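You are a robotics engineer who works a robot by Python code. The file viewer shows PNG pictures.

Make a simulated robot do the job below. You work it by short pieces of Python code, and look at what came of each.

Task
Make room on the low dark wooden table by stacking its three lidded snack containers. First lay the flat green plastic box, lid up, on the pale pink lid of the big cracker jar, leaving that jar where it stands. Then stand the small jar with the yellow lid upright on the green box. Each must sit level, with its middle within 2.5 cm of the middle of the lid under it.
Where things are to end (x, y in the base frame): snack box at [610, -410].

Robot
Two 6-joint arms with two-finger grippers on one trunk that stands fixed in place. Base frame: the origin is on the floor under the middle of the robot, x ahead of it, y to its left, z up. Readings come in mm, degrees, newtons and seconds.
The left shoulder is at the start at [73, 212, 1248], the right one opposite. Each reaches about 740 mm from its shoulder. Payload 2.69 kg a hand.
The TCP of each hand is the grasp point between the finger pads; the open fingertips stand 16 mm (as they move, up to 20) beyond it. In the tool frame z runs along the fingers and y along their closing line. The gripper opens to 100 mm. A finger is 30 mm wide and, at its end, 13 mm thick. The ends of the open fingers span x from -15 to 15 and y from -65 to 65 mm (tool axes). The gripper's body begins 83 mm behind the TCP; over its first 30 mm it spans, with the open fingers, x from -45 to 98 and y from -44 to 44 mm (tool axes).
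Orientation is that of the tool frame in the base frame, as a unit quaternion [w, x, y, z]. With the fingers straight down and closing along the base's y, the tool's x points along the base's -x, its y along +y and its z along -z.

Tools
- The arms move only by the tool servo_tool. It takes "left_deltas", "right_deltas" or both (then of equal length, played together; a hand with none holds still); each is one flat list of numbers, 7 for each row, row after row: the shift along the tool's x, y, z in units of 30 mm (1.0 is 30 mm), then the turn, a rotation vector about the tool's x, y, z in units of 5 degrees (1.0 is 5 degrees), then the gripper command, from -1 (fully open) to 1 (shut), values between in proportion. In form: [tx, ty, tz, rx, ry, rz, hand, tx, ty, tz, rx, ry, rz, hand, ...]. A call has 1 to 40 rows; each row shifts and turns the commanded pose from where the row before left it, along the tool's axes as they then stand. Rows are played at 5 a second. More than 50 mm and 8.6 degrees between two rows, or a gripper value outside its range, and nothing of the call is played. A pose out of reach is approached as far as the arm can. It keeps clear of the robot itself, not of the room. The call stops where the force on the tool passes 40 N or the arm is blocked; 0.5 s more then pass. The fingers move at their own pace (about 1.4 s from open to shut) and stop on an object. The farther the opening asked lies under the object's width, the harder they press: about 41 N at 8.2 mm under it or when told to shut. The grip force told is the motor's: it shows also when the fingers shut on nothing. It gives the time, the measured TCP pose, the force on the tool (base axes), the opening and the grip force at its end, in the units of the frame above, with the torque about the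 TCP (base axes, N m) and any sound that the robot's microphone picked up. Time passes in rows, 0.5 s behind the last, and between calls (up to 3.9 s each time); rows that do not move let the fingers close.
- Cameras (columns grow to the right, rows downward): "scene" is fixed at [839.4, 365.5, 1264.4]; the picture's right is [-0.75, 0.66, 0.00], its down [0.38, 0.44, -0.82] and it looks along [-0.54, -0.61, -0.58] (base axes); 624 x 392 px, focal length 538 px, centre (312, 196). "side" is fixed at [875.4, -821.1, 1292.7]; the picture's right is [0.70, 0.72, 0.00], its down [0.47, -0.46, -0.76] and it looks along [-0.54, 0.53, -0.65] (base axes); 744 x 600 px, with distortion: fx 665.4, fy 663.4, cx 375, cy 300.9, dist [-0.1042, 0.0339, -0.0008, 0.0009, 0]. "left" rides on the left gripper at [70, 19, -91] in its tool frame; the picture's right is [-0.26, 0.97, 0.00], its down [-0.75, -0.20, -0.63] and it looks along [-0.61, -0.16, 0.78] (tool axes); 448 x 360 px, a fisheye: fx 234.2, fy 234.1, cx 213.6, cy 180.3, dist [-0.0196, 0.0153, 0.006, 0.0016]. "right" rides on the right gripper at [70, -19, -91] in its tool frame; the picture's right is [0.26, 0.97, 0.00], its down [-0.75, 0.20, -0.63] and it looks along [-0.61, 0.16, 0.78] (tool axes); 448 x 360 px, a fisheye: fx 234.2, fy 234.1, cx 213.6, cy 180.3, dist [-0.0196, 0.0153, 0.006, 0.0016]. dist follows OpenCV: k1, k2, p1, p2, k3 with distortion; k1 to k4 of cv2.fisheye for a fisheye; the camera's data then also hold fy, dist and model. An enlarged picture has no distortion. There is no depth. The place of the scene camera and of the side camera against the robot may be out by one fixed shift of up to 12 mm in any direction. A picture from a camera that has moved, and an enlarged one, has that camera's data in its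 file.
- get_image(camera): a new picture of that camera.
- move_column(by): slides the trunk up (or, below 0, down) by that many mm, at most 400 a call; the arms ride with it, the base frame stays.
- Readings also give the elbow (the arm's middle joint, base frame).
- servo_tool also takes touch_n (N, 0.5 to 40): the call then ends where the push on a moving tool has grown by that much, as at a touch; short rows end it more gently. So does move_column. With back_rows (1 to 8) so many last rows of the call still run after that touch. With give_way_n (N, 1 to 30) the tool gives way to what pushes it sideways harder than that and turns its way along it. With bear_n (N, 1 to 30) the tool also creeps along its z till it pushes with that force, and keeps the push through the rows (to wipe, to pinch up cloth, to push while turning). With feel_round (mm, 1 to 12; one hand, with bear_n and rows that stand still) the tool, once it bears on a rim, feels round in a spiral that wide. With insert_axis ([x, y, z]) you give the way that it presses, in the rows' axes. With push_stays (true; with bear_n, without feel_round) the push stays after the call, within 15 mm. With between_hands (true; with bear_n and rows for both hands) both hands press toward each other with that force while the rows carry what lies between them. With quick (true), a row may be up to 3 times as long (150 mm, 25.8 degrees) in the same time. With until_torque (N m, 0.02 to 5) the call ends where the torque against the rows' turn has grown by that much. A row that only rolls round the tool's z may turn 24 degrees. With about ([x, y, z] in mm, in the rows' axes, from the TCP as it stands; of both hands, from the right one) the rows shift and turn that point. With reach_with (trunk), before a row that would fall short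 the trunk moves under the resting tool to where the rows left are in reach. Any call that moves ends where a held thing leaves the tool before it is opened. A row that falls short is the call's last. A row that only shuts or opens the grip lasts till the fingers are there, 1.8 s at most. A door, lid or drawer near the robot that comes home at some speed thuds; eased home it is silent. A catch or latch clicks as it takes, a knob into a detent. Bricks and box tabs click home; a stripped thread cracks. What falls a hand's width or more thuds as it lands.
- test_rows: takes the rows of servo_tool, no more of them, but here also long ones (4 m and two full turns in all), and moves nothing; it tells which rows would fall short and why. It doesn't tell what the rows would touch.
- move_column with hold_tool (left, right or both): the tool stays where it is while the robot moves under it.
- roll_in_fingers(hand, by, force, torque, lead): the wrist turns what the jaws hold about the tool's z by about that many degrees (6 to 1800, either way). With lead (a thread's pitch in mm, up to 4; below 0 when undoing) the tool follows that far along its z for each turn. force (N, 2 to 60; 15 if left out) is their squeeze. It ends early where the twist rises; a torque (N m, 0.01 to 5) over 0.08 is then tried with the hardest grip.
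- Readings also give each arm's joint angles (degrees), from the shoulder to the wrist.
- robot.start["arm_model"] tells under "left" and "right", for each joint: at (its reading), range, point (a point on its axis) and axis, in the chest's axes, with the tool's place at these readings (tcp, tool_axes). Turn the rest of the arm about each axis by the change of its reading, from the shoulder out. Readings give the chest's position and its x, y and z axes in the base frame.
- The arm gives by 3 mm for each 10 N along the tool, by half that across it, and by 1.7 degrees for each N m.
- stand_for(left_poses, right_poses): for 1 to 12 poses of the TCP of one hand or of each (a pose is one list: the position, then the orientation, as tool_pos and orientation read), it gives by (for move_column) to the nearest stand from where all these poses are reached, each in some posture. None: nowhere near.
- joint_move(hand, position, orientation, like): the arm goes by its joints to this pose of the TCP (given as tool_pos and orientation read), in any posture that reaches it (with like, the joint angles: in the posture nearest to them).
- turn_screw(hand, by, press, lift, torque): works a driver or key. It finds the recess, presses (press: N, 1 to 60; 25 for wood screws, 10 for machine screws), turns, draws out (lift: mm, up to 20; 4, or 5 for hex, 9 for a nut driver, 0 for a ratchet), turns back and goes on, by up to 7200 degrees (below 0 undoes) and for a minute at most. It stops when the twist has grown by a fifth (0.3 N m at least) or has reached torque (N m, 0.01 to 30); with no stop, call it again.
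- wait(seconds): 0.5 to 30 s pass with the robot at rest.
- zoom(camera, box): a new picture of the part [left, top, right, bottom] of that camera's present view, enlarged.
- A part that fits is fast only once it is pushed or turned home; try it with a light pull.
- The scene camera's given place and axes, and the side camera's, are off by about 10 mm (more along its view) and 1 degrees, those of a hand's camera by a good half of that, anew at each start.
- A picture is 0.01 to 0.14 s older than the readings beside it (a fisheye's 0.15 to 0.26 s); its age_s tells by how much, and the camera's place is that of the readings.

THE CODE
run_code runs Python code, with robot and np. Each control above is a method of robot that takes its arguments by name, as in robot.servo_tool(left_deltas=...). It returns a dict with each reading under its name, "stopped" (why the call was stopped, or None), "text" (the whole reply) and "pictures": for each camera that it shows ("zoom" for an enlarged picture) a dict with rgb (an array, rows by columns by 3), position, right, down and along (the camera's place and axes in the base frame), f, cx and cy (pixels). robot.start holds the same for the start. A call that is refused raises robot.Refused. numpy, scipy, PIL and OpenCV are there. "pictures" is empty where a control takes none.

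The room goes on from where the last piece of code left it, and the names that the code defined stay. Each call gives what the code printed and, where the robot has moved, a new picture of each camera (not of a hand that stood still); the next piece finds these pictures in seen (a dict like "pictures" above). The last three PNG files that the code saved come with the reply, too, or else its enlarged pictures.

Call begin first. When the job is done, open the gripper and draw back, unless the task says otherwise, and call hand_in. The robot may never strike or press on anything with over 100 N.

Request:
begin()

```text
The code runs in /workdir/runs/start0.
time_s: 0.0
left_tool_pos: [371.3, 212.1, 840.0]
left_orientation: [0.0, 0.0, 1.0, 0.0]
left_ft_force: [0.1, 0.7, 0.1]
left_moment: [-0.01, -0.01, 0.01]
left_width: 100.0
left_finger_force: 0.1
left_joint angles: [10.1, -9.6, 0.0, 104.7, -10.1, -114.2, 0.4]
left_elbow: [148.5, 163.3, 972.8]
right_tool_pos: [305.0, -422.6, 838.6]
right_orientation: [0.0, 0.0, 1.0, 0.0]
right_ft_force: [-0.1, 0.0, 0.3]
right_moment: [0.02, 0.03, 0.01]
right_width: 99.8
right_finger_force: 0.0
right_joint angles: [-7.8, 40.2, 0.0, 111.9, 40.6, -99.4, 11.8]
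right_elbow: [58.8, -398.8, 1026.5]
trunk travel left (down, up): [-805.0, 135.0]
chest position: [-0.5, -0.8, 1246.7]
chest axes: [[1.0, -0.0004, -0.0001], [0.0004, 1.0, 0.0001], [0.0001, -0.0001, 1.0]]
at 0 s; pictures: scene, right, left, side
```

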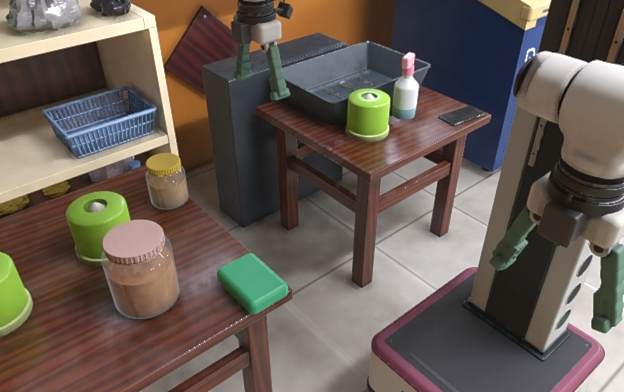

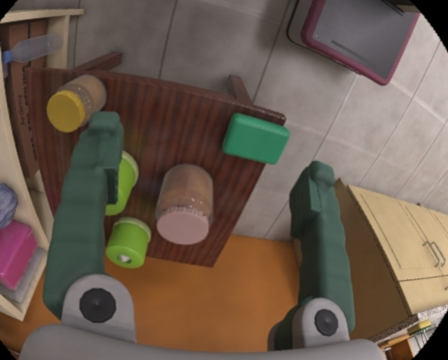

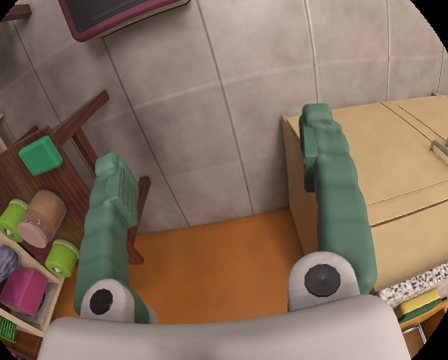

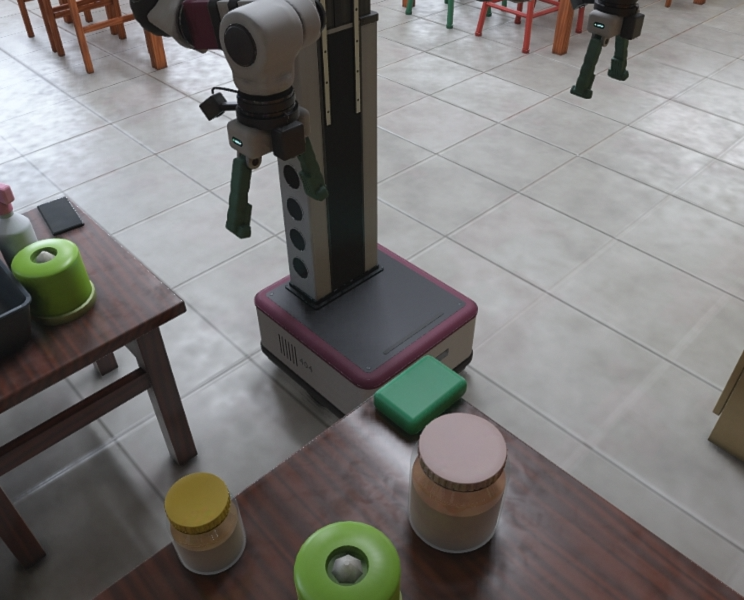

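```python
import json
S=robot.start
print(S.keys())
for k,v in S['pictures'].items():
    print(k,{a:(b if a!='rgb' else b.shape) for a,b in v.items()})
print(S['arm_model'])
z1=robot.zoom(camera='side',box=[340,330,540,560])
z2=robot.zoom(camera='scene',box=[60,140,310,340])
z3=robot.zoom(camera='side',box=[130,440,290,600])
for z in (z1,z2,z3):
    print({a:(b if a!='rgb' else b.shape) for a,b in z['pictures']['zoom'].items()})
```

```text
dict_keys(['stopped', 'text', 'time_s', 'left_tool_pos', 'left_orientation', 'left_ft_force', 'left_moment', 'left_width', 'left_finger_force', 'left_joint angles', 'left_elbow', 'right_tool_pos', 'right_orientation', 'right_ft_force', 'right_moment', 'right_width', 'right_finger_force', 'right_joint angles', 'right_elbow', 'trunk travel left (down, up)', 'chest position', 'chest axes', 'pictures', 'arm_model'])
scene {'position': array([ 839.4,  365.5, 1264.4]), 'right': array([-0.7518,  0.6594,  0.    ]), 'down': array([ 0.3817,  0.4352, -0.8154]), 'along': array([-0.5377, -0.613 , -0.5789]), 'f': 538.5, 'cx': 312.0, 'cy': 196.0, 'age_s': 0.092, 'rgb': (392, 624, 3)}
right {'position': array([ 235.2, -443.5,  930.2]), 'right': array([-0.2582,  0.9661,  0.0018]), 'down': array([0.752 , 0.1999, 0.6281]), 'along': array([ 0.6065,  0.1635, -0.7781]), 'f': 234.2, 'cx': 213.6, 'cy': 180.3, 'fy': 234.1, 'dist': array([-0.0196,  0.0153,  0.006 ,  0.0016]), 'model': 'fisheye', 'age_s': 0.166, 'rgb': (360, 448, 3)}
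left {'position': array([299.5, 231. , 930. ]), 'right': array([ 2.575e-01,  9.663e-01, -7.000e-04]), 'down': array([ 0.7506, -0.1996,  0.63  ]), 'along': array([ 0.6085, -0.1627, -0.7766]), 'f': 234.2, 'cx': 213.6, 'cy': 180.3, 'fy': 234.1, 'dist': array([-0.0196,  0.0153,  0.006 ,  0.0016]), 'model': 'fisheye', 'age_s': 0.226, 'rgb': (360, 448, 3)}
side {'position': array([ 875.4, -821.1, 1292.7]), 'right': array([0.6973, 0.7168, 0.    ]), 'down': array([ 0.4687, -0.4559, -0.7566]), 'along': array([-0.5423,  0.5276, -0.6539]), 'f': 665.4, 'cx': 375.0, 'cy': 300.9, 'fy': 663.4, 'dist': array([-0.1042,  0.0339, -0.0008,  0.0009,  0.    ]), 'model': 'radial', 'age_s': 0.081, 'rgb': (600, 744, 3)}
{'left': {'at': [10.12, -9.59, 0.0, 104.7, -10.09, -114.15, 0.44], 'range': [[-66.0, 170.0], [-23.0, 147.0], [0.0, 0.0], [2.0, 144.0], [-164.0, 164.0], [-115.0, 115.0], [-172.0, 172.0]], 'point': [[69.9, 148.2, 0.0], [73.2, 212.3, 0.3], [86.8, 197.6, -83.6], [145.5, 161.7, -274.9], [225.2, 156.3, -268.8], [371.7, 212.1, -203.3], [371.7, 212.1, -258.3]], 'axis': [[0.0, -0.9554, -0.2954], [0.9844, -0.0519, 0.1679], [0.0, 0.0, 0.0], [-0.0792, -0.9839, 0.1601], [-0.9124, 0.0069, -0.4092], [-0.0076, -1.0, 0.0002], [-0.0001, 0.0002, 1.0]], 'slides': [False, False, False, False, False, False, False], 'tcp': [371.7, 212.1, -408.3], 'tool_axes': [[-1.0, -0.0001, -0.0001], [-0.0001, 1.0, -0.0002], [0.0001, -0.0002, -1.0]]}, 'right': {'at': [-7.78, 40.16, 0.0, 111.9, 40.56, -99.36, 11.8], 'range': [[-66.0, 170.0], [-23.0, 147.0], [0.0, 0.0], [2.0, 144.0], [-164.0, 164.0], [-115.0, 115.0], [-172.0, 172.0]], 'point': [[69.9, -147.9, 0.1], [67.3, -212.1, 0.3], [56.6, -267.5, -65.0], [58.8, -398.0, -220.8], [138.5, -399.6, -229.2], [304.7, -422.8, -203.3], [304.7, -422.9, -258.3]], 'axis': [[0.0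, -0.9553, 0.2956], [-0.9908, 0.04, 0.1293], [0.0, 0.0, 0.0], [0.0528, -0.7652, 0.6416], [0.9658, 0.2025, 0.162], [0.2052, -0.9787, 0.0], [-0.0006, -0.0002, -1.0]], 'slides': [False, False, False, False, False, False, False], 'tcp': [304.6, -422.9, -408.3], 'tool_axes': [[-1.0, -0.0007, 0.0006], [-0.0007, 1.0, -0.0002], [-0.0006, -0.0002, -1.0]]}}
{'position': array([ 875.4, -821.1, 1292.7]), 'right': array([0.6973, 0.7168, 0.    ]), 'down': array([ 0.4687, -0.4559, -0.7566]), 'along': array([-0.5423,  0.5276, -0.6539]), 'f': 1695.6, 'cx': 202.7, 'cy': -74.6, 'age_s': 0.081, 'rgb': (603, 744, 3)}
{'position': array([ 839.4,  365.5, 1264.4]), 'right': array([-0.7518,  0.6594,  0.    ]), 'down': array([ 0.3817,  0.4352, -0.8154]), 'along': array([-0.5377, -0.613 , -0.5789]), 'f': 1055.5, 'cx': 560.9, 'cy': 109.8, 'age_s': 0.092, 'rgb': (392, 624, 3)}
{'position': array([ 875.4, -821.1, 1292.7]), 'right': array([0.6973, 0.7168, 0.    ]), 'down': array([ 0.4687, -0.4559, -0.7566]), 'along': array([-0.5423,  0.5276, -0.6539]), 'f': 2353.5, 'cx': 972.7, 'cy': -497.2, 'age_s': 0.081, 'rgb': (603, 744, 3)}
at 0 s; pictures: 002_zoom.png, 003_zoom.png, 004_zoom.png
```

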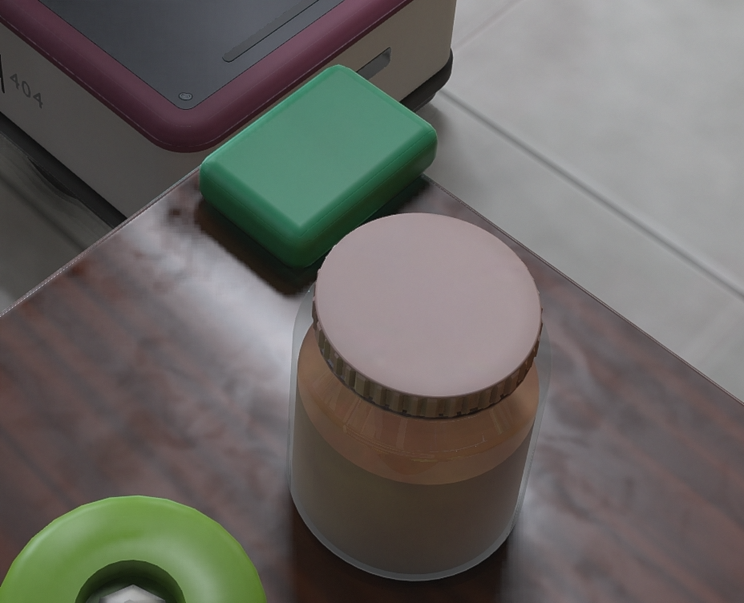

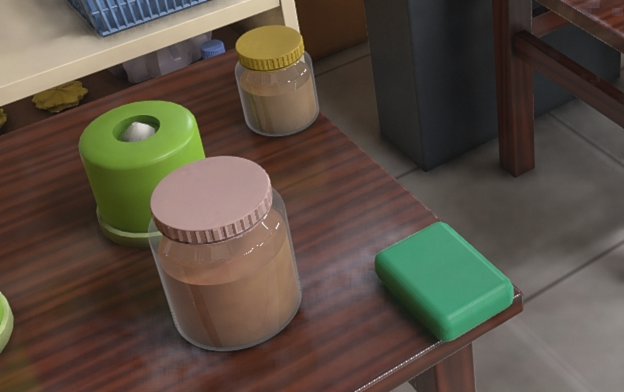

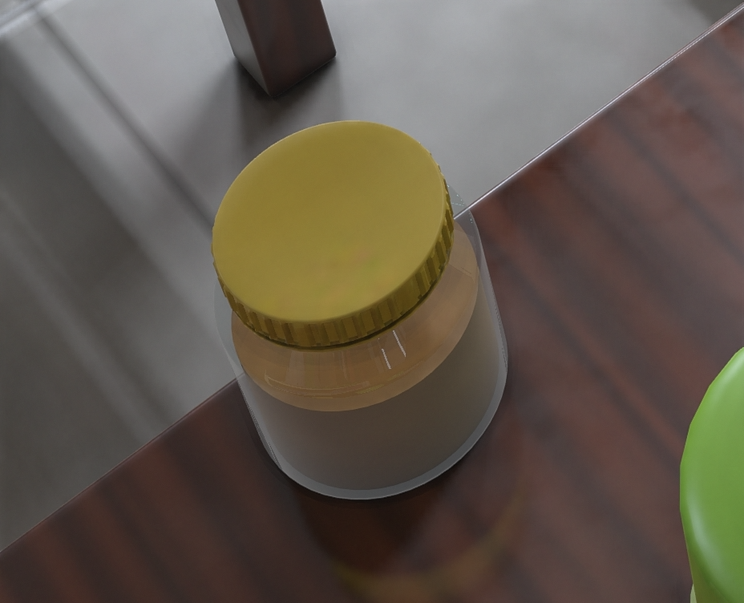

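```python
import cv2
from scipy.spatial.transform import Rotation as Rot
from PIL import Image
def ray(c,u,v):
    fx=c['f'];fy=c.get('fy',fx)
    K=np.array([[fx,0,c['cx']],[0,fy,c['cy']],[0,0,1.]])
    p=np.array([[[u,v]]],float)
    m=c.get('model')
    if m=='fisheye': x,y=cv2.fisheye.undistortPoints(p,K,np.array(c['dist'],float))[0,0]
    elif m=='radial': x,y=cv2.undistortPoints(p,K,np.array(c['dist'],float))[0,0]
    else: x,y=(u-c['cx'])/fx,(v-c['cy'])/fy
    d=x*np.array(c['right'])+y*np.array(c['down'])+np.array(c['along'])
    return np.array(c['position'],float),d/np.linalg.norm(d)
def proj(c,P):
    P=np.atleast_2d(np.array(P,float))-np.array(c['position'])
    Q=np.stack([P@c['right'],P@c['down'],P@c['along']],1)
    fx=c['f'];fy=c.get('fy',fx)
    K=np.array([[fx,0,c['cx']],[0,fy,c['cy']],[0,0,1.]])
    m=c.get('model')
    if m=='fisheye': return cv2.fisheye.projectPoints(Q[:,None,:],np.zeros(3),np.zeros(3),K,np.array(c['dist'],float))[0][:,0]
    D=np.array(c['dist'],float) if m=='radial' else np.zeros(5)
    return cv2.projectPoints(Q,np.zeros(3),np.zeros(3),K,D)[0][:,0]
def tri(*rs):
    A=np.zeros((3,3));b=np.zeros(3)
    for o,d in rs:
        M=np.eye(3)-np.outer(d,d);A+=M;b+=M@o
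    p=np.linalg.solve(A,b)
    return p.round(1),[round(float(np.linalg.norm(np.cross(p-o,d))),1) for o,d in rs]
def atz(c,u,v,z):
    o,d=ray(c,u,v);return (o+d*(z-o[2])/d[2]).round(1)
P0=S['pictures']
Z1,Z2,Z3=[z['pictures']['zoom'] for z in (z1,z2,z3)]
print('pink',tri(ray(Z1,428,305),ray(Z2,211,193)),tri(ray(Z1,428,305),ray(Z2,211,193),ray(P0['right'],183,227)))
print('yellow',tri(ray(Z3,330,221),ray(Z2,269,42)),tri(ray(Z3,330,221),ray(Z2,269,42),ray(P0['right'],64,112)))
print('green',tri(ray(Z1,320,147),ray(Z2,444,270)),tri(ray(Z1,320,147),ray(Z2,444,270),ray(P0['right'],255,140)))
print('tablecorner',tri(ray(P0['scene'],291,291),ray(P0['right'],286,115)))
z4=robot.zoom(camera='right',box=[30,60,310,285])
```

```text
pink (array([ 595. , -406.3,  639.3]), [6.3, 6.3]) (array([ 594.3, -407.8,  637.8]), [6.8, 6.1, 2.1])
yellow (array([ 401.8, -668.7,  598.1]), [8.9, 8.9]) (array([ 407.2, -663.6,  602.1]), [9.0, 11.3, 7.2])
green (array([ 425.6, -288.5,  520.6]), [5.1, 5.1]) (array([ 428.3, -294.9,  521. ]), [5.5, 9.4, 9.8])
tablecorner (array([ 368.2, -244.5,  484.3]), [6.0, 6.0])
at 0 s; pictures: 005_zoom.png
```

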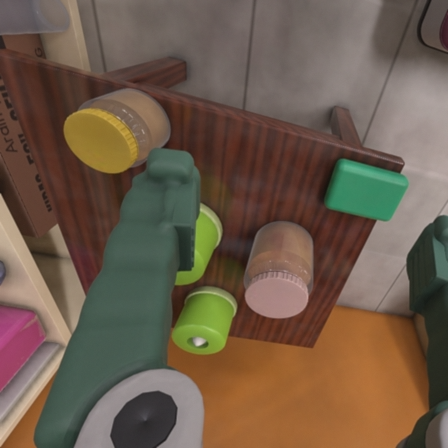

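```python
for n,pts in dict(box_side=[(Z1,337,66),(Z1,434,135),(Z1,300,226),(Z1,203,165)],box_scene=[(Z2,441,224),(Z2,510,284),(Z2,449,319),(Z2,378,256)]).items():
    print(n,[atz(c,u,v,521).tolist() for c,u,v in pts])
def circ(c,pts,z):
    Q=np.array([atz(c,u,v,z)[:2] for u,v in pts])
    A=np.c_[2*Q,np.ones(len(Q))];s=np.linalg.lstsq(A,(Q**2).sum(1),rcond=None)[0]
    return s[:2].round(1),round(2*np.sqrt(s[2]+s[0]**2+s[1]**2),1)
print('pink',circ(Z1,[(315,298),(415,213),(541,310),(440,397)],639))
print('yellow',circ(Z3,[(212,245),(355,121),(447,200),(305,321)],600))
print('yellow base',circ(Z3,[(280,470),(360,498),(450,468),(506,380)],482))
print('pink base',circ(Z1,[(293,500),(410,580),(350,562),(500,545)],482))
print('cab',atz(P0['side'],709,437,0), atz(P0['left'],283,117,0))
print('green thing',tri(ray(P0['side'],347,562),ray(P0['scene'],96,205)))
print('table2 corner',tri(ray(P0['side'],186,305),ray(P0['scene'],370,172)))
print('spray',tri(ray(P0['side'],3,186),ray(P0['scene'],409,55)))
print('shelf',atz(P0['scene'],177,160,500),atz(P0['scene'],155,15,900))
q=[0,0,1,0]
print(robot.stand_for(right_poses=[[427,-292,500]+q,[600,-408,660]+q,[600,-408,830]+q,[405,-665,580]+q,[405,-665,830]+q])['text'])
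```

```text
box_side [[392.8, -232.5, 521.0], [473.5, -233.6, 521.0], [464.9, -343.3, 521.0], [392.6, -351.2, 521.0]]
box_scene [[381.4, -348.6, 521.0], [382.6, -231.5, 521.0], [455.6, -233.5, 521.0], [458.4, -351.2, 521.0]]
pink (array([ 599.8, -405.8]), np.float64(105.2))
yellow (array([ 412.7, -669.4]), np.float64(76.0))
yellow base (array([ 404.5, -666.6]), np.float64(92.0))
pink base (array([ 595.5, -398.3]), np.float64(126.4))
cab [743.4 451.7   0. ] [760.1 423.5   0. ]
green thing (array([ 592.3, -595.2,  607.6]), [7.1, 7.1])
table2 corner (array([ -47.5, -426.2,  489. ]), [14.0, 14.0])
spray (array([-366.8, -587.9,  681.1]), [12.0, 12.0])
shelf [ 293.1 -811.4  500. ] [ 305.3 -772.   900. ]
by: None
at 0 s; pictures: scene, side
```

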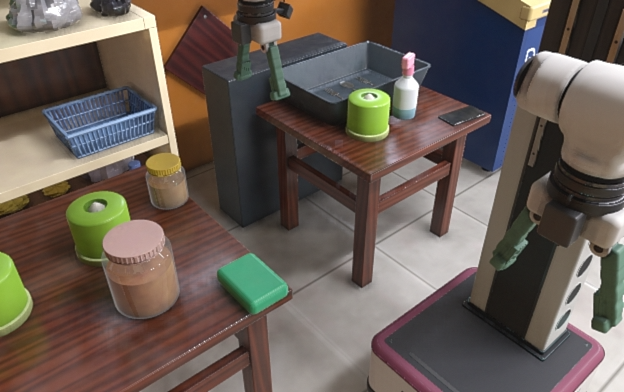

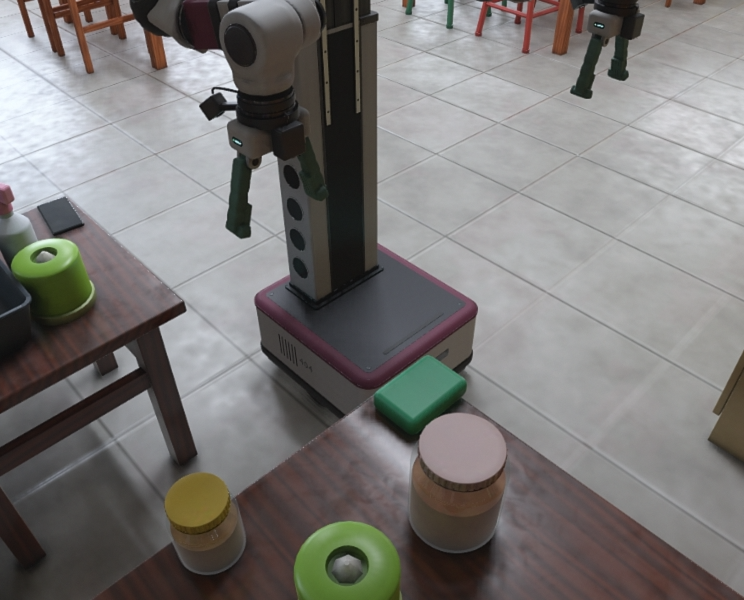

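```python
from scipy.optimize import least_squares
AM=S['arm_model']['right']
def fk(qd,chest_z):
    R=np.eye(3);t=np.zeros(3);pts=[]
    for i in range(7):
        p=np.array(AM['point'][i]);a=np.array(AM['axis'][i])
        pts.append(R@p+t)
        if np.linalg.norm(a)<.5: continue
        Ri=Rot.from_rotvec(a/np.linalg.norm(a)*np.radians(qd[i]-AM['at'][i])).as_matrix()
        t=R@(p-Ri@p)+t;R=R@Ri
    off=np.array([0,0,chest_z])
    return R@np.array(AM['tcp'])+t+off,R@np.array(AM['tool_axes']).T,[p+off for p in pts]
idx=[0,1,3,4,5,6]
lo=np.array([AM['range'][i][0] for i in idx]);hi=np.array([AM['range'][i][1] for i in idx])
def ik(p,R,cz,q0):
    def f(x):
        q=np.zeros(7);q[idx]=x;pp,RR,_=fk(q,cz)
        return np.r_[pp-p,200*Rot.from_matrix(RR@R.T).as_rotvec()]
    s=least_squares(f,np.clip(np.array(q0)[idx],lo+.1,hi-.1),bounds=(lo,hi))
    q=np.zeros(7);q[idx]=s.x
    return q,np.linalg.norm(s.fun)
R0=np.diag([-1.,1,-1])
def ori(az,tilt):
    return Rot.from_euler('z',az,degrees=True).as_matrix()@Rot.from_euler('y',-tilt,degrees=True).as_matrix()@R0
def quat(R):
    x,y,z,w=Rot.from_matrix(R).as_quat();return [w,x,y,z]
def mat(q): return Rot.from_quat([q[1],q[2],q[3],q[0]]).as_matrix()
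print(ori(0,30)[:,2],ori(-90,30)[:,2])
for cz in (1050,1000,950,900):
  for tl in (20,30):
    q=AM['at'];print('cz',cz,'tilt',tl)
    for n,p,az in [('boxup',[427,-292,700],-90),('box',[427,-292,511],-90),('boxup',[427,-292,700],-90),('placeup',[598,-407,700],-30),('place',[598,-407,665],-30),('jarup',[408,-667,700],-53),('jar',[408,-667,590],-53),('jarup2',[408,-667,830],-53),('pl2up',[598,-407,830],-25),('pl2',[598,-407,785],-25)]:
        q,e=ik(np.array(p,float),ori(az,tl),cz,q)
        print('  ',n,q.round(0),round(e,1),fk(q,cz)[2][3].round(0))
```

```text
[ 0.5        0.        -0.8660254] [ 1.11022302e-16 -5.00000000e-01 -8.66025404e-01]
cz 1050 tilt 20
   boxup [  22.   -2.    0.   94.  -24. -115.   87.] 5.2 [ 205. -193.  793.]
   box [ 22.  -1.   0.  49. -21. -73. 104.] 0.0 [ 204. -195.  792.]
   boxup [  22.   -2.    0.   94.  -24. -115.   87.] 5.2 [ 205. -193.  793.]
   placeup [ 45.  23.   0.  48.  12. -77.  28.] 0.0 [ 305. -294.  890.]
   place [ 47.  22.   0.  37.  12. -67.  27.] 0.0 [ 311. -285.  894.]
   jarup [ 22.  55.   0.  50.  42. -69.  30.] 0.0 [ 187. -440.  913.]
   jar [ 30.  44.   0.  19.  37. -44.  18.] 22.5 [ 233. -398.  894.]
   jarup2 [ 20.  70.   0.  69.  54. -86.  38.] 0.0 [ 162. -477.  974.]
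   pl2up [  50.   31.    0.   67.   20. -100.   25.] 0.0 [ 316. -321.  924.]
   pl2 [ 47.  28.   0.  64.  18. -93.  25.] 0.0 [ 308. -315.  906.]
cz 1050 tilt 30
   boxup [  22.   -6.    0.   89.  -37. -111.   86.] 0.0 [ 203. -171.  794.]
   box [ 25.  -4.   0.  38. -34. -70. 113.] 0.0 [ 214. -180.  799.]
   boxup [  22.   -6.    0.   89.  -37. -111.   86.] 0.0 [ 203. -171.  794.]
   placeup [ 37.  21.   0.  61.   5. -72.  32.] 0.0 [ 274. -293.  855.]
   place [ 37.  20.   0.  53.   4. -64.  32.] 0.0 [ 276. -286.  853.]
   jarup [ 11.  55.   0.  65.  34. -62.  41.] 0.0 [ 144. -444.  893.]
   jar [ 29.  42.   0.  18.  32. -33.  22.] 6.5 [ 230. -391.  884.]
   jarup2 [  8.  73.   0.  82.  50. -75.  50.] 0.0 [ 121. -486.  973.]
   pl2up [ 42.  29.   0.  80.  15. -95.  28.] 0.0 [ 292. -325.  892.]
   pl2 [ 39.  27.   0.  76.  13. -88.  27.] 0.0 [ 281. -317.  874.]
cz 1000 tilt 20
   boxup [  23.   -5.    0.  100.  -33. -115.   81.] 32.6 [ 205. -176.  745.]
   box [ 19.  -2.   0.  66. -21. -87.  98.] 0.0 [ 189. -194.  736.]
   boxup [  23.   -5.    0.  100.  -33. -115.   81.] 32.6 [ 205. -176.  745.]
   placeup [ 46.  26.   0.  58.  14. -87.  29.] 0.0 [ 306. -304.  847.]
   place [ 45.  24.   0.  52.  13. -80.  28.] 0.0 [ 304. -297.  841.]
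   jarup [ 19.  61.   0.  61.  46. -77.  34.] 0.0 [ 171. -458.  882.]
   jar [ 34.  48.   0.  20.  38. -52.  16.] 3.3 [ 242. -409.  868.]
   jarup2 [ 24.  75.   0.  70.  57. -91.  38.] 0.0 [ 165. -482.  951.]
   pl2up [  55.   33.    0.   69.   21. -107.   26.] 0.0 [ 328. -325.  900.]
   pl2 [  50.   31.    0.   68.   20. -101.   25.] 0.0 [ 317. -321.  877.]
cz 1000 tilt 30
   boxup [  24.   -7.    0.   95.  -42. -115.   80.] 13.1 [ 211. -164.  750.]
   box [ 20.  -6.   0.  58. -34. -83. 104.] 0.0 [ 193. -177.  739.]
   boxup [  24.   -7.    0.   95.  -42. -115.   80.] 13.1 [ 211. -164.  750.]
   placeup [ 38.  24.   0.  70.   7. -82.  32.] 0.0 [ 279. -303.  814.]
   place [ 37.  22.   0.  64.   6. -75.  32.] 0.0 [ 275. -296.  807.]
   jarup [  9.  61.   0.  74.  40. -68.  45.] 0.0 [ 131. -463.  869.]
   jar [ 17.  47.   0.  48.  30. -51.  35.] 0.0 [ 174. -418.  824.]
   jarup2 [  9.  81.   0.  85.  57. -78.  51.] 0.0 [ 119. -494.  960.]
   pl2up [  47.   32.    0.   82.   18. -102.   28.] 0.0 [ 306. -331.  867.]
   pl2 [ 43.  30.   0.  80.  15. -96.  28.] 0.0 [ 294. -325.  844.]
cz 950 tilt 20
   boxup [  24.   -9.    0.  106.  -43. -115.   75.] 56.5 [ 208. -155.  700.]
   box [ 18.  -2.   0.  79. -21. -98.  93.] 0.0 [ 188. -194.  685.]
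   boxup [  24.   -9.    0.  106.  -43. -115.   75.] 56.5 [ 208. -155.  700.]
   placeup [ 48.  28.   0.  64.  16. -96.  29.] 0.0 [ 313. -312.  812.]
   place [ 46.  26.   0.  60.  15. -90.  29.] 0.0 [ 308. -307.  801.]
   jarup [ 19.  67.   0.  67.  51. -83.  37.] 0.0 [ 163. -471.  858.]
   jar [ 23.  54.   0.  47.  41. -67.  28.] 0.0 [ 192. -436.  811.]
   jarup2 [ 31.  78.   0.  68.  57. -98.  36.] 0.0 [ 177. -482.  925.]
   pl2up [  61.   35.    0.   68.   23. -112.   25.] 0.0 [ 340. -325.  882.]
   pl2 [  55.   33.    0.   69.   22. -107.   26.] 0.0 [ 329. -325.  853.]
cz 950 tilt 30
   boxup [  26.  -10.    0.  101.  -51. -115.   73.] 35.2 [ 214. -149.  705.]
   box [ 19.  -6.   0.  72. -35. -94.  96.] 0.0 [ 188. -173.  687.]
   boxup [  26.  -10.    0.  101.  -51. -115.   73.] 35.2 [ 214. -149.  705.]
   placeup [ 41.  26.   0.  76.  10. -91.  32.] 0.0 [ 289. -312.  780.]
   place [ 39.  24.   0.  72.   8. -85.  32.] 0.0 [ 282. -306.  768.]
   jarup [  8.  69.   0.  80.  46. -73.  49.] 0.0 [ 124. -479.  851.]
   jar [ 12.  53.   0.  63.  33. -60.  41.] 0.0 [ 148. -440.  788.]
   jarup2 [ 13.  86.   0.  84.  63. -82.  50.] 0.0 [ 123. -497.  941.]
   pl2up [  53.   35.    0.   82.   20. -108.   28.] 0.0 [ 321. -335.  847.]
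   pl2 [  48.   32.    0.   82.   18. -103.   28.] 0.0 [ 308. -332.  820.]
cz 900 tilt 20
   boxup [  27.  -13.    0.  110.  -53. -115.   67.] 77.7 [ 215. -134.  659.]
   box [  20.   -2.    0.   88.  -22. -109.   90.] 0.0 [ 196. -194.  639.]
   boxup [  27.  -13.    0.  110.  -53. -115.   67.] 77.7 [ 215. -134.  659.]
   placeup [  52.   31.    0.   67.   18. -103.   30.] 0.0 [ 323. -318.  785.]
   place [ 49.  29.   0.  65.  17. -98.  30.] 0.0 [ 316. -314.  768.]
   jarup [ 21.  72.   0.  70.  55. -88.  38.] 0.0 [ 162. -480.  835.]
   jar [ 20.  60.   0.  59.  45. -75.  34.] 0.0 [ 173. -454.  778.]
   jarup2 [  43.   77.    0.   63.   51. -106.   31.] 0.0 [ 200. -475.  897.]
   pl2up [  69.   36.    0.   62.   22. -115.   23.] 2.0 [ 351. -320.  871.]
   pl2 [  62.   35.    0.   67.   23. -112.   25.] 0.0 [ 341. -325.  835.]
cz 900 tilt 30
   boxup [  29.  -13.    0.  106.  -59. -115.   66.] 55.1 [ 222. -134.  664.]
   box [  20.   -7.    0.   82.  -36. -103.   90.] 0.0 [ 193. -171.  640.]
   boxup [  29.  -13.    0.  106.  -59. -115.   66.] 55.1 [ 222. -134.  664.]
   placeup [ 45.  29.   0.  79.  12. -99.  32.] 0.0 [ 302. -320.  752.]
   place [ 42.  27.   0.  77.  11. -94.  32.] 0.0 [ 293. -315.  736.]
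   jarup [  8.  76.   0.  84.  53. -76.  51.] 0.0 [ 120. -490.  838.]
   jar [  9.  60.   0.  72.  38. -67.  45.] 0.0 [ 133. -459.  763.]
   jarup2 [ 21.  88.   0.  81.  64. -90.  46.] 0.0 [ 136. -494.  909.]
   pl2up [  60.   37.    0.   79.   21. -113.   27.] 0.0 [ 336. -334.  832.]
   pl2 [  54.   35.    0.   82.   20. -109.   28.] 0.0 [ 323. -335.  800.]
at 0 s; pictures: none, as the robot has not moved
```

```python
last=S
grip=-1.0
def cur():
    return np.array(last['right_tool_pos'],float),mat(last['right_orientation'])
def rows_to(p0,R0_,p1,R1,g,step=25,astep=5,ease=True):
    p1=np.array(p1,float)
    rv=Rot.from_matrix(R0_.T@R1).as_rotvec()
    n=max(1,int(np.ceil(max(np.linalg.norm(p1-p0)/step,np.degrees(np.linalg.norm(rv))/astep))))
    if ease and n>=2:
        w=np.r_[0.33,0.66,np.ones(n-2),0.66,0.34]
    else: w=np.ones(n)
    s=np.r_[0,np.cumsum(w)/w.sum()]
    out=[]
    for a,b in zip(s[:-1],s[1:]):
        Ra=R0_@Rot.from_rotvec(rv*a).as_matrix()
        out.append(list(Ra.T@((p1-p0)*(b-a))/30)+list(np.degrees(rv*(b-a))/5)+[g])
    return out
def flat(r): return [float(x) for row in r for x in row]
def rep(r=None):
    r=r or last
    R=mat(r['right_orientation']);z=R[:,2]
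    print('t',r['time_s'],'pos',r['right_tool_pos'],'tilt %.1f'%np.degrees(np.arccos(-z[2])),'az %.1f'%np.degrees(np.arctan2(z[1],z[0])),'yz %.1f'%np.degrees(np.arcsin(R[2,1])),'F',r['right_ft_force'],'M',r['right_moment'],'w',r['right_width'],'gf',r['right_finger_force'],'q',r['right_joint angles'],'chest',r.get('chest position'),'stopped',r['stopped'])
    for l in r['text'].split('\n'):
        if any(k in l.lower() for k in ('sound','short','heard','thud','click')): print('   !!',l)
def test(p,R,**k):
    p0,Rc=cur();r=robot.test_rows(right_deltas=flat(rows_to(p0,Rc,p,R,grip,**k)));print(r['text']);return r
def go(p,R=None,step=25,astep=5,ease=True,**k):
    global last
    p0,Rc=cur()
    if R is None: R=Rc
    rows=rows_to(p0,Rc,p,R,grip,step,astep,ease)
    assert len(rows)<=40,len(rows)
    last=robot.servo_tool(right_deltas=flat(rows),**k);rep();return last
r=test([427,-270,900],ori(-90,30))
```

```text
every row is in reach
at 0 s; pictures: scene, side
```

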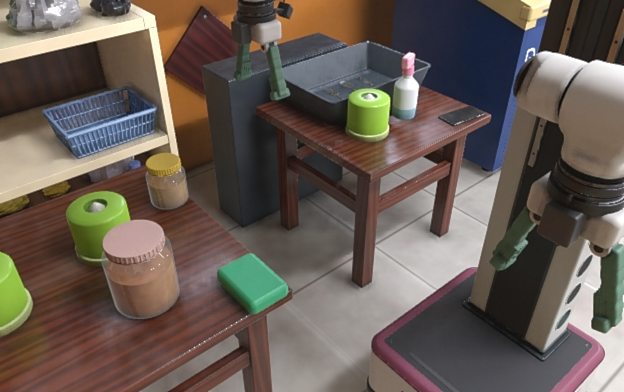

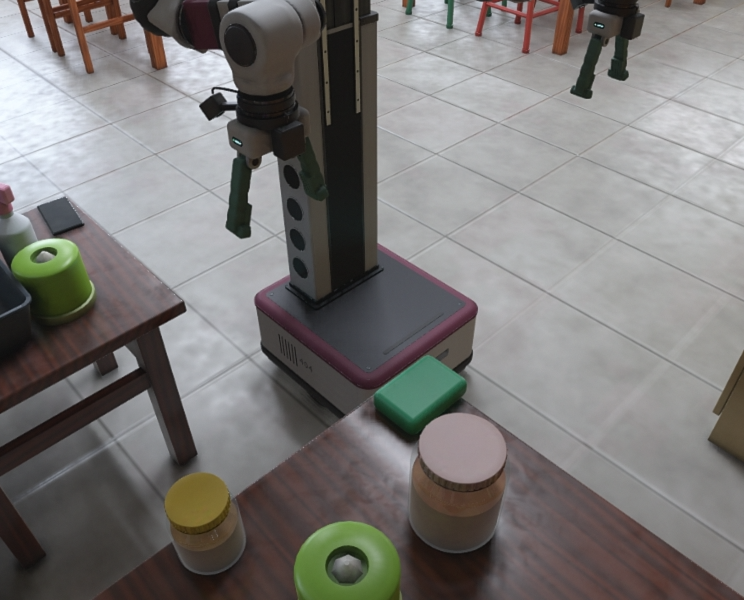

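```python
test([400,-240,850],ori(-50,5))
go([400,-240,850],ori(-50,5))
last=robot.move_column(by=-130);rep()
print(last['left_tool_pos'])
V={}
V['a']=robot.get_image(camera='right')['pictures']['right']
```

```text
every row is in reach
t 3.1 pos [400.1, -239.7, 850.2] tilt 5.1 az -51.6 yz -0.1 F [-1.2, 0.4, 0.2] M [0.02, 0.01, 0.01] w 99.8 gf 0.1 q [13.5, -4.9, 0.0, 102.6, -9.2, -112.5, 51.2] chest [-0.4, -0.7, 1246.7] stopped None
t 5.2 pos [398.8, -240.5, 719.7] tilt 5.0 az -50.9 yz -0.1 F [-0.7, 0.1, 0.2] M [-0.02, -0.02, 0.0] w 99.8 gf 0.0 q [13.6, -4.8, 0.0, 102.6, -9.1, -112.5, 51.1] chest [-0.3, 0.1, 1116.4] stopped None
[372.7, 211.9, 708.9]
at 5 s; pictures: scene, right, left, side
```

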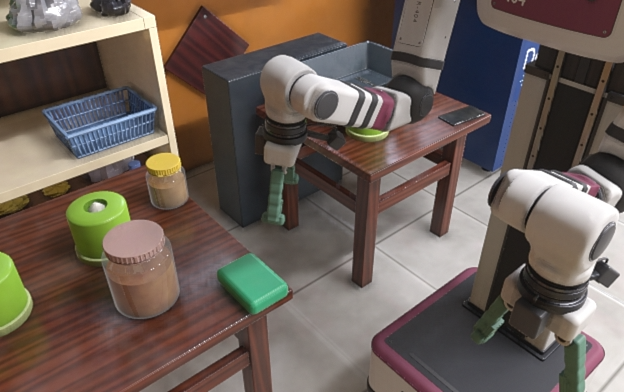

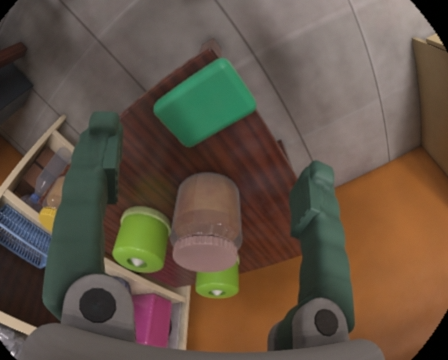

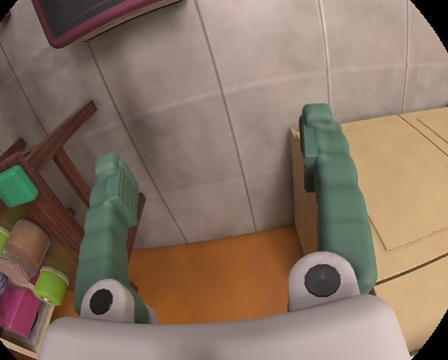

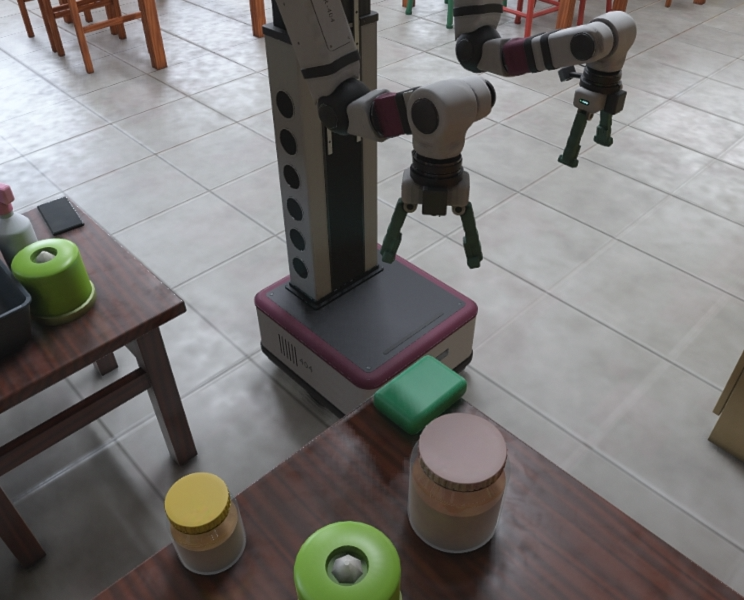

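```python
def zoom(cam,box):
    return robot.zoom(camera=cam,box=box)['pictures']['zoom']
pa,Ra=cur()
A1=zoom('right',[135,35,285,155])
A2=zoom('right',[145,165,275,285])
A3=zoom('side',[360,170,510,290])
tips=[pa+Ra@np.array([0,s*57,16]) for s in (-1,1)]
print(proj(A3,tips),proj(V['a'],tips),proj(seen['scene'],tips))
```

```text
[[166.93534973 497.91408046]
 [561.401912   522.86395444]] [[115.51799123 134.7598403 ]
 [304.40994905 176.97873354]] [[278.39423939 191.82861583]
 [264.45098643 231.07406211]]
at 5 s; pictures: 015_zoom.png, 016_zoom.png, 017_zoom.png
```

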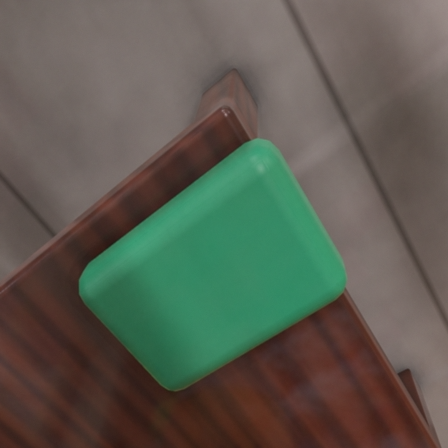

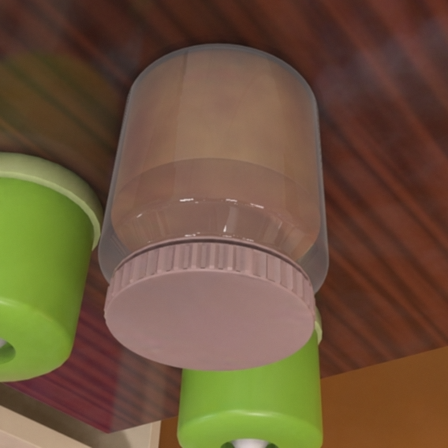

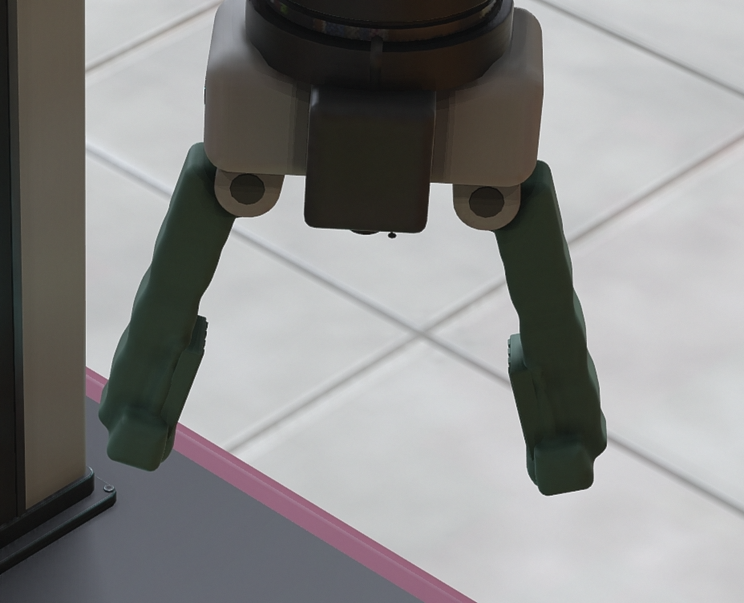

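```python
POSE={'a':(pa,Ra)}
test([425,-255,660],ori(-90,12))
go([425,-255,660],ori(-90,12))
V['b']=robot.get_image(camera='right')['pictures']['right'];POSE['b']=cur()
print(proj(V['b'],[[427,-292,521],[598,-407,639],[408,-667,600]]))
```

```text
every row is in reach
t 7.8 pos [425.8, -255.5, 661.1] tilt 12.0 az -89.3 yz 0.2 F [-0.2, 0.3, 0.1] M [0.0, 0.01, 0.03] w 99.8 gf 0.1 q [18.2, -4.4, 0.0, 78.6, -15.4, -97.1, 95.0] chest [-0.3, 0.1, 1116.4] stopped None
[[211.80446588  96.20529536]
 [311.7389018  261.49872677]
 [158.25109862 271.41121936]]
at 8 s; pictures: scene, right, side
```

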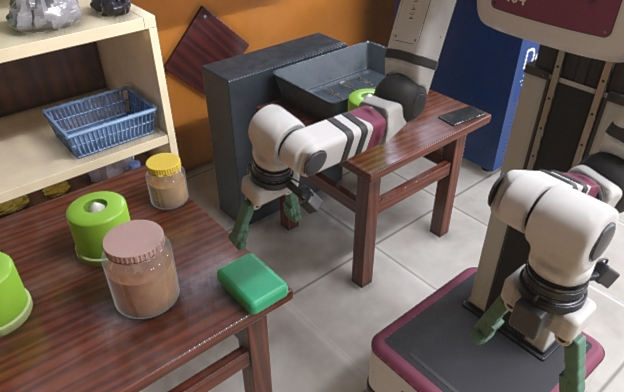

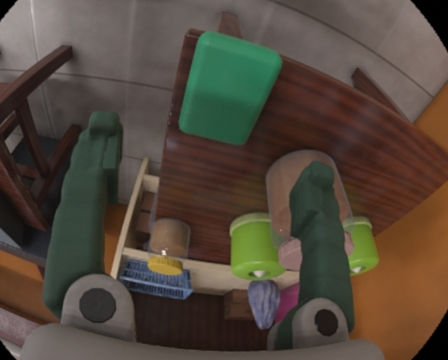

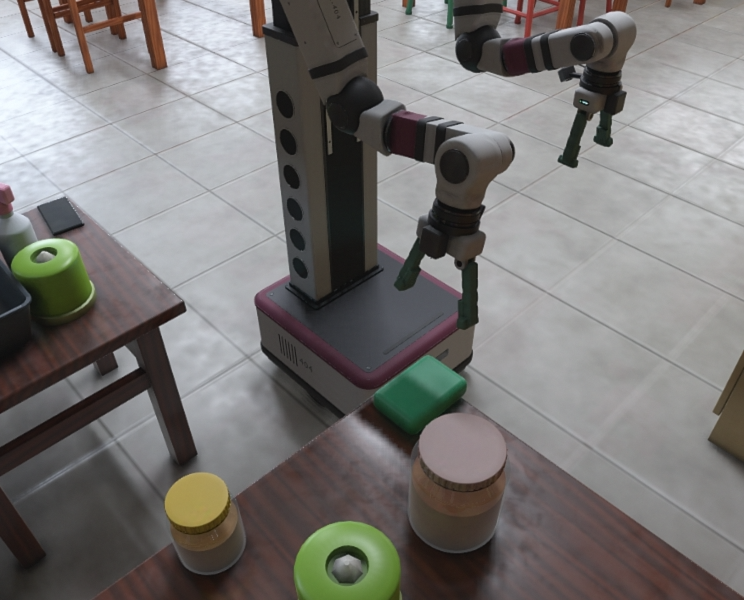

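```python
B1=zoom('right',[160,20,300,160])
B2=zoom('right',[130,205,290,295])
test([450,-380,740],ori(-5,5))
go([425,-290,740],ori(-70,8))
go([450,-380,740],ori(-5,5))
V['c']=robot.get_image(camera='right')['pictures']['right'];POSE['c']=cur()
Image.fromarray(B1['rgb']).save('B1.png');Image.fromarray(B2['rgb']).save('B2.png')
```

```text
every row is in reach
t 9.6 pos [424.7, -289.4, 738.4] tilt 8.1 az -70.7 yz -0.1 F [0.0, -0.5, 0.3] M [0.0, -0.02, -0.02] w 99.8 gf 0.0 q [18.6, 4.8, 0.0, 98.8, -2.6, -114.5, 72.8] chest [-0.1, 0.1, 1116.4] stopped None
t 13.2 pos [450.3, -379.2, 741.2] tilt 5.0 az -7.7 yz -0.3 F [-0.4, 0.0, 0.6] M [0.02, -0.01, 0.0] w 99.8 gf 0.0 q [19.6, 27.0, 0.0, 91.5, 27.0, -105.1, 11.1] chest [-0.1, 0.0, 1116.4] stopped None
at 13 s; pictures: scene, right, side, B1.png, B2.png
```

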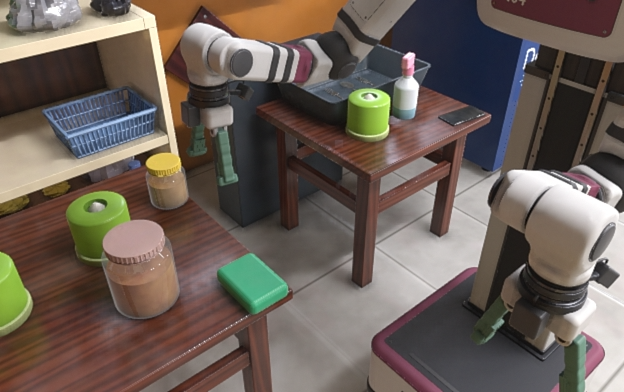

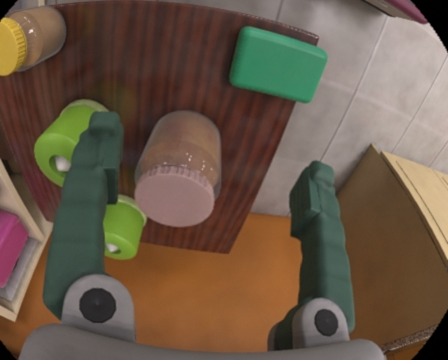

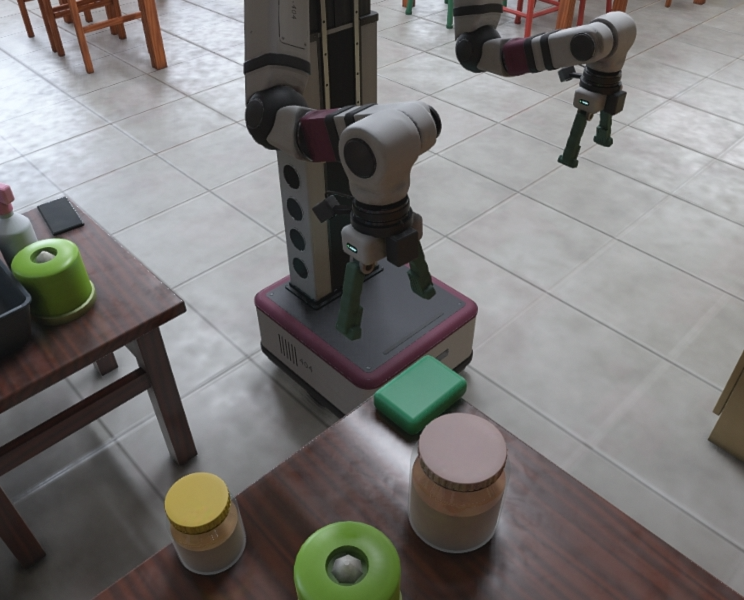

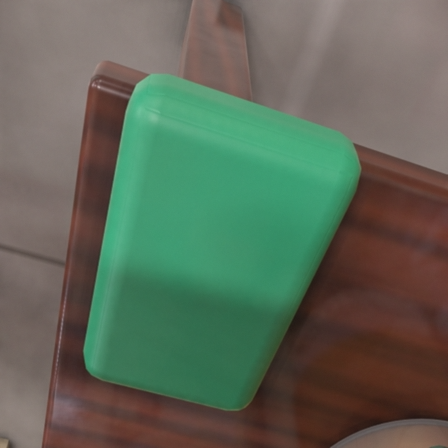

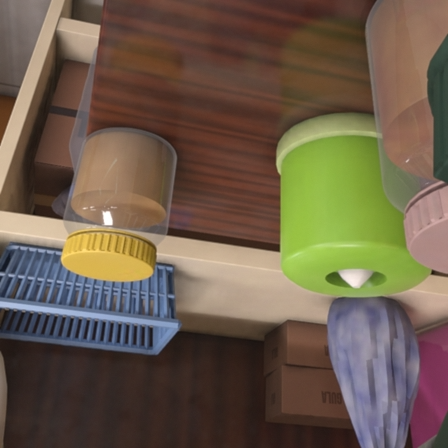

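```python
C1=zoom('right',[215,5,345,125])
C2=zoom('right',[115,100,245,235])
C3=zoom('right',[0,0,100,100])
```

```text
at 13 s; pictures: 029_zoom.png, 030_zoom.png, 031_zoom.png
```

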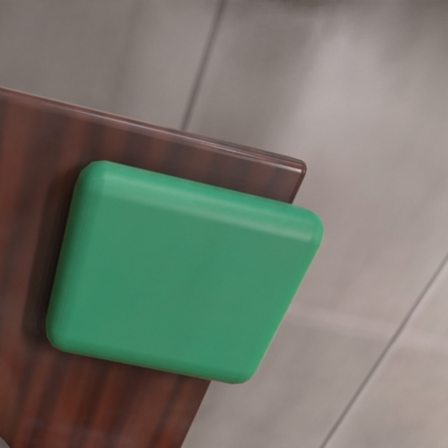

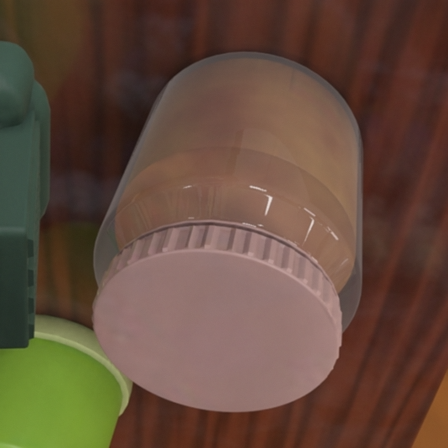

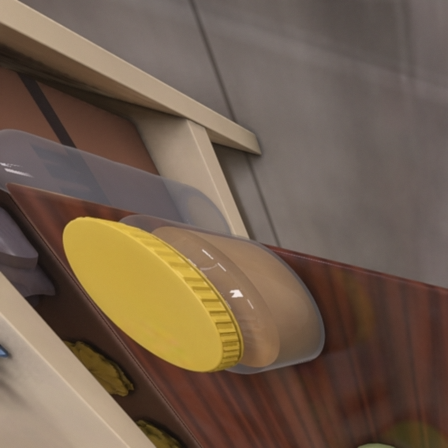

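```python
Z4=z4['pictures']['zoom'];POSE['0']=(np.array(S['right_tool_pos']),mat(S['right_orientation']))
def gmask(c,seed):
    hsv=cv2.cvtColor(c['rgb'],cv2.COLOR_RGB2HSV)
    m=((hsv[...,0]>58)&(hsv[...,0]<90)&(hsv[...,1]>90)&(hsv[...,2]>25)).astype(np.uint8)
    m=cv2.morphologyEx(m,cv2.MORPH_OPEN,np.ones((3,3),np.uint8))
    n,l=cv2.connectedComponents(m);m=(l==l[seed[1],seed[0]]).astype(np.uint8)
    cs=cv2.findContours(m,cv2.RETR_EXTERNAL,cv2.CHAIN_APPROX_NONE)[0]
    return max(cs,key=len)[:,0].astype(float)
def adj(c,kind,x,pose=None):
    d=dict(c)
    if kind=='h':
        R=POSE[pose][1] if isinstance(pose,str) else pose[1]
        t=R@x[0:3];rv=R@np.radians(x[3:6])
    elif kind=='side': t=x[6:9];rv=np.radians(x[9:12])
    else: t=x[12:15];rv=np.radians(x[15:18])
    Q=Rot.from_rotvec(rv).as_matrix()
    d['position']=np.array(c['position'])+t
    for k in ('right','down','along'): d[k]=Q@np.array(c[k])
    return d
boxviews=[(A1,'h','a',(220,270)),(B1,'h','b',(220,250)),(C1,'h','c',(180,270)),(Z4,'h','0',(365,190)),(Z1,'side',None,(320,150)),(Z2,'scene',None,(444,270))]
ang=np.radians(np.arange(0,360,15));D=np.stack([np.cos(ang),np.sin(ang)],1)
boxobs=[(gmask(c,s)@D.T).max(0)+0.5 for c,k,p,s in boxviews]
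def boxpts(b):
    cx,cy,yaw,W,L,z0,z1,rc,re=b
    pts=[]
    for sx,sy,a0 in ((1,1,0),(-1,1,90),(-1,-1,180),(1,-1,270)):
        for a in np.radians(a0+np.linspace(0,90,6)):
            for e in np.radians(np.linspace(0,90,5)):
                r=rc-re+re*np.cos(e)
                for z in (z1-re+re*np.sin(e),z0+re-re*np.sin(e)):
                    pts.append([sx*(W/2-rc)+r*np.cos(a),sy*(L/2-rc)+r*np.sin(a),z])
    pts=np.array(pts)@Rot.from_euler('z',yaw,degrees=True).as_matrix().T
    return pts+[cx,cy,0]
pinkobs=[(Z1,'side',None,[(315,298),(415,213),(541,310),(440,397),(345,237),(510,250),(345,362),(515,370)]),
 (Z2,'scene',None,[(151,203),(215,156),(271,185),(205,231)]),
 (A2,'h','a',[(105,316),(205,268),(314,322),(215,370)]),
 (C2,'h','c',[(94,320),(200,250),(337,345),(230,411)])]
yelobs=[(Z3,'side',None,[(212,245),(355,121),(446,200),(305,321)]),
 (Z2,'scene',None,[(236,45),(270,26),(302,40),(268,59)]),
 (B2,'h','b',[(62,262),(108,250),(154,271),(108,282)]),
 (C3,'h','c',[(63,237),(205,371),(222,350),(160,262),(125,328)]),
 (Z4,'h','0',[(64,130),(110,172),(133,155),(95,113)])]
cornerobs=[(A1,'h','a',(226,111)),(B1,'h','b',(94,82)),(C1,'h','c',(303,170)),(Z4,'h','0',(402,162)),(Z2,'scene',None,(521,296))]
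def res(x):
    r=[x[0:3]/4,x[3:6]/0.5,x[6:9]/9,x[9:12]/0.8,x[12:15]/9,x[15:18]/0.8]
    bp=boxpts(x[18:27])
    for (c,k,p,s),ob in zip(boxviews,boxobs):
        cc=adj(c,k,x,p);sc=np.linalg.norm(cc['position']-bp.mean(0))/c['f']
        e=((proj(cc,bp)@D.T).max(0)-ob)*sc
        if c is Z1: e=e*(D[:,1]<0.6)
        r.append(e/2.0)
    for obs,cp in ((pinkobs,x[27:31]),(yelobs,x[31:35])):
        th=np.linspace(0,2*np.pi,360);C=np.stack([cp[0]+cp[3]*np.cos(th),cp[1]+cp[3]*np.sin(th),np.full(360,cp[2])],1)
        for c,k,p,pts in obs:
            cc=adj(c,k,x,p)
            for u,v in pts:
                o,d=ray(cc,u,v);q=o+d*(cp[2]-o[2])/d[2]
                rad=q[:2]-cp[:2];n=rad/np.linalg.norm(rad);tn=np.array([-n[1],n[0],0]);w=np.cross(tn,d);w/=np.linalg.norm(w)
                r.append([(np.linalg.norm(rad)-cp[3])*abs(w[:2]@n)/1.2])
    for c,k,p,uv in cornerobs:
        cc=adj(c,k,x,p);sc=np.linalg.norm(cc['position']-x[35:38])/c['f']
        r.append((proj(cc,x[35:38])[0]-uv)*sc/1.5)
    cc=adj(A3,'side',x)
    r.append((proj(cc,tips).mean(0)-[350,462])*0.29/2)
    r.append([(x[23]-x[37])/2,(x[25]-12)/4,(x[26]-7)/3])
    return np.concatenate([np.ravel(a) for a in r])
x0=np.r_[np.zeros(18),427,-292,0,80,118,483,521,12,7, 598,-407,639,52, 408,-667,600,38, 370,-244,484]
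sol=least_squares(res,x0);X=sol.x
np.set_printoptions(suppress=True,precision=2,linewidth=150)
sd=np.sqrt(np.diag(np.linalg.inv(sol.jac.T@sol.jac)))
print('cost',sol.cost,len(sol.fun))
for n,a,b in (('hand',0,6),('side',6,12),('scene',12,18),('box',18,27),('pink',27,31),('yel',31,35),('corner',35,38)): print(n,X[a:b],sd[a:b])
```

```text
cost 5463.4213532050835 218
hand [ -40.98   19.73 -129.76    0.22   -0.65   -2.33] [1.02 1.5  1.63 0.29 0.23 0.2 ]
side [-307.32  389.18 -405.91    1.7     0.05    2.  ] [2.03 2.94 2.79 0.63 0.54 0.45]
scene [-36.3  -25.84 -10.88  -8.05  -2.51  -1.78] [6.44 4.91 5.38 0.35 0.39 0.42]
box [ 459.78 -289.39   -0.05   76.22  111.79  662.49  701.85   14.58   12.08] [0.68 0.54 0.43 1.1  1.33 2.33 1.96 1.51 2.23]
pink [ 583.39 -377.52  813.41   46.76] [1.31 1.22 1.74 0.52]
yel [ 405.31 -448.18  820.95  116.33] [3.39 4.41 2.48 3.13]
corner [ 410.5  -247.25  658.75] [1.01 0.9  2.07]
at 13 s; pictures: none, as the robot has not moved
```

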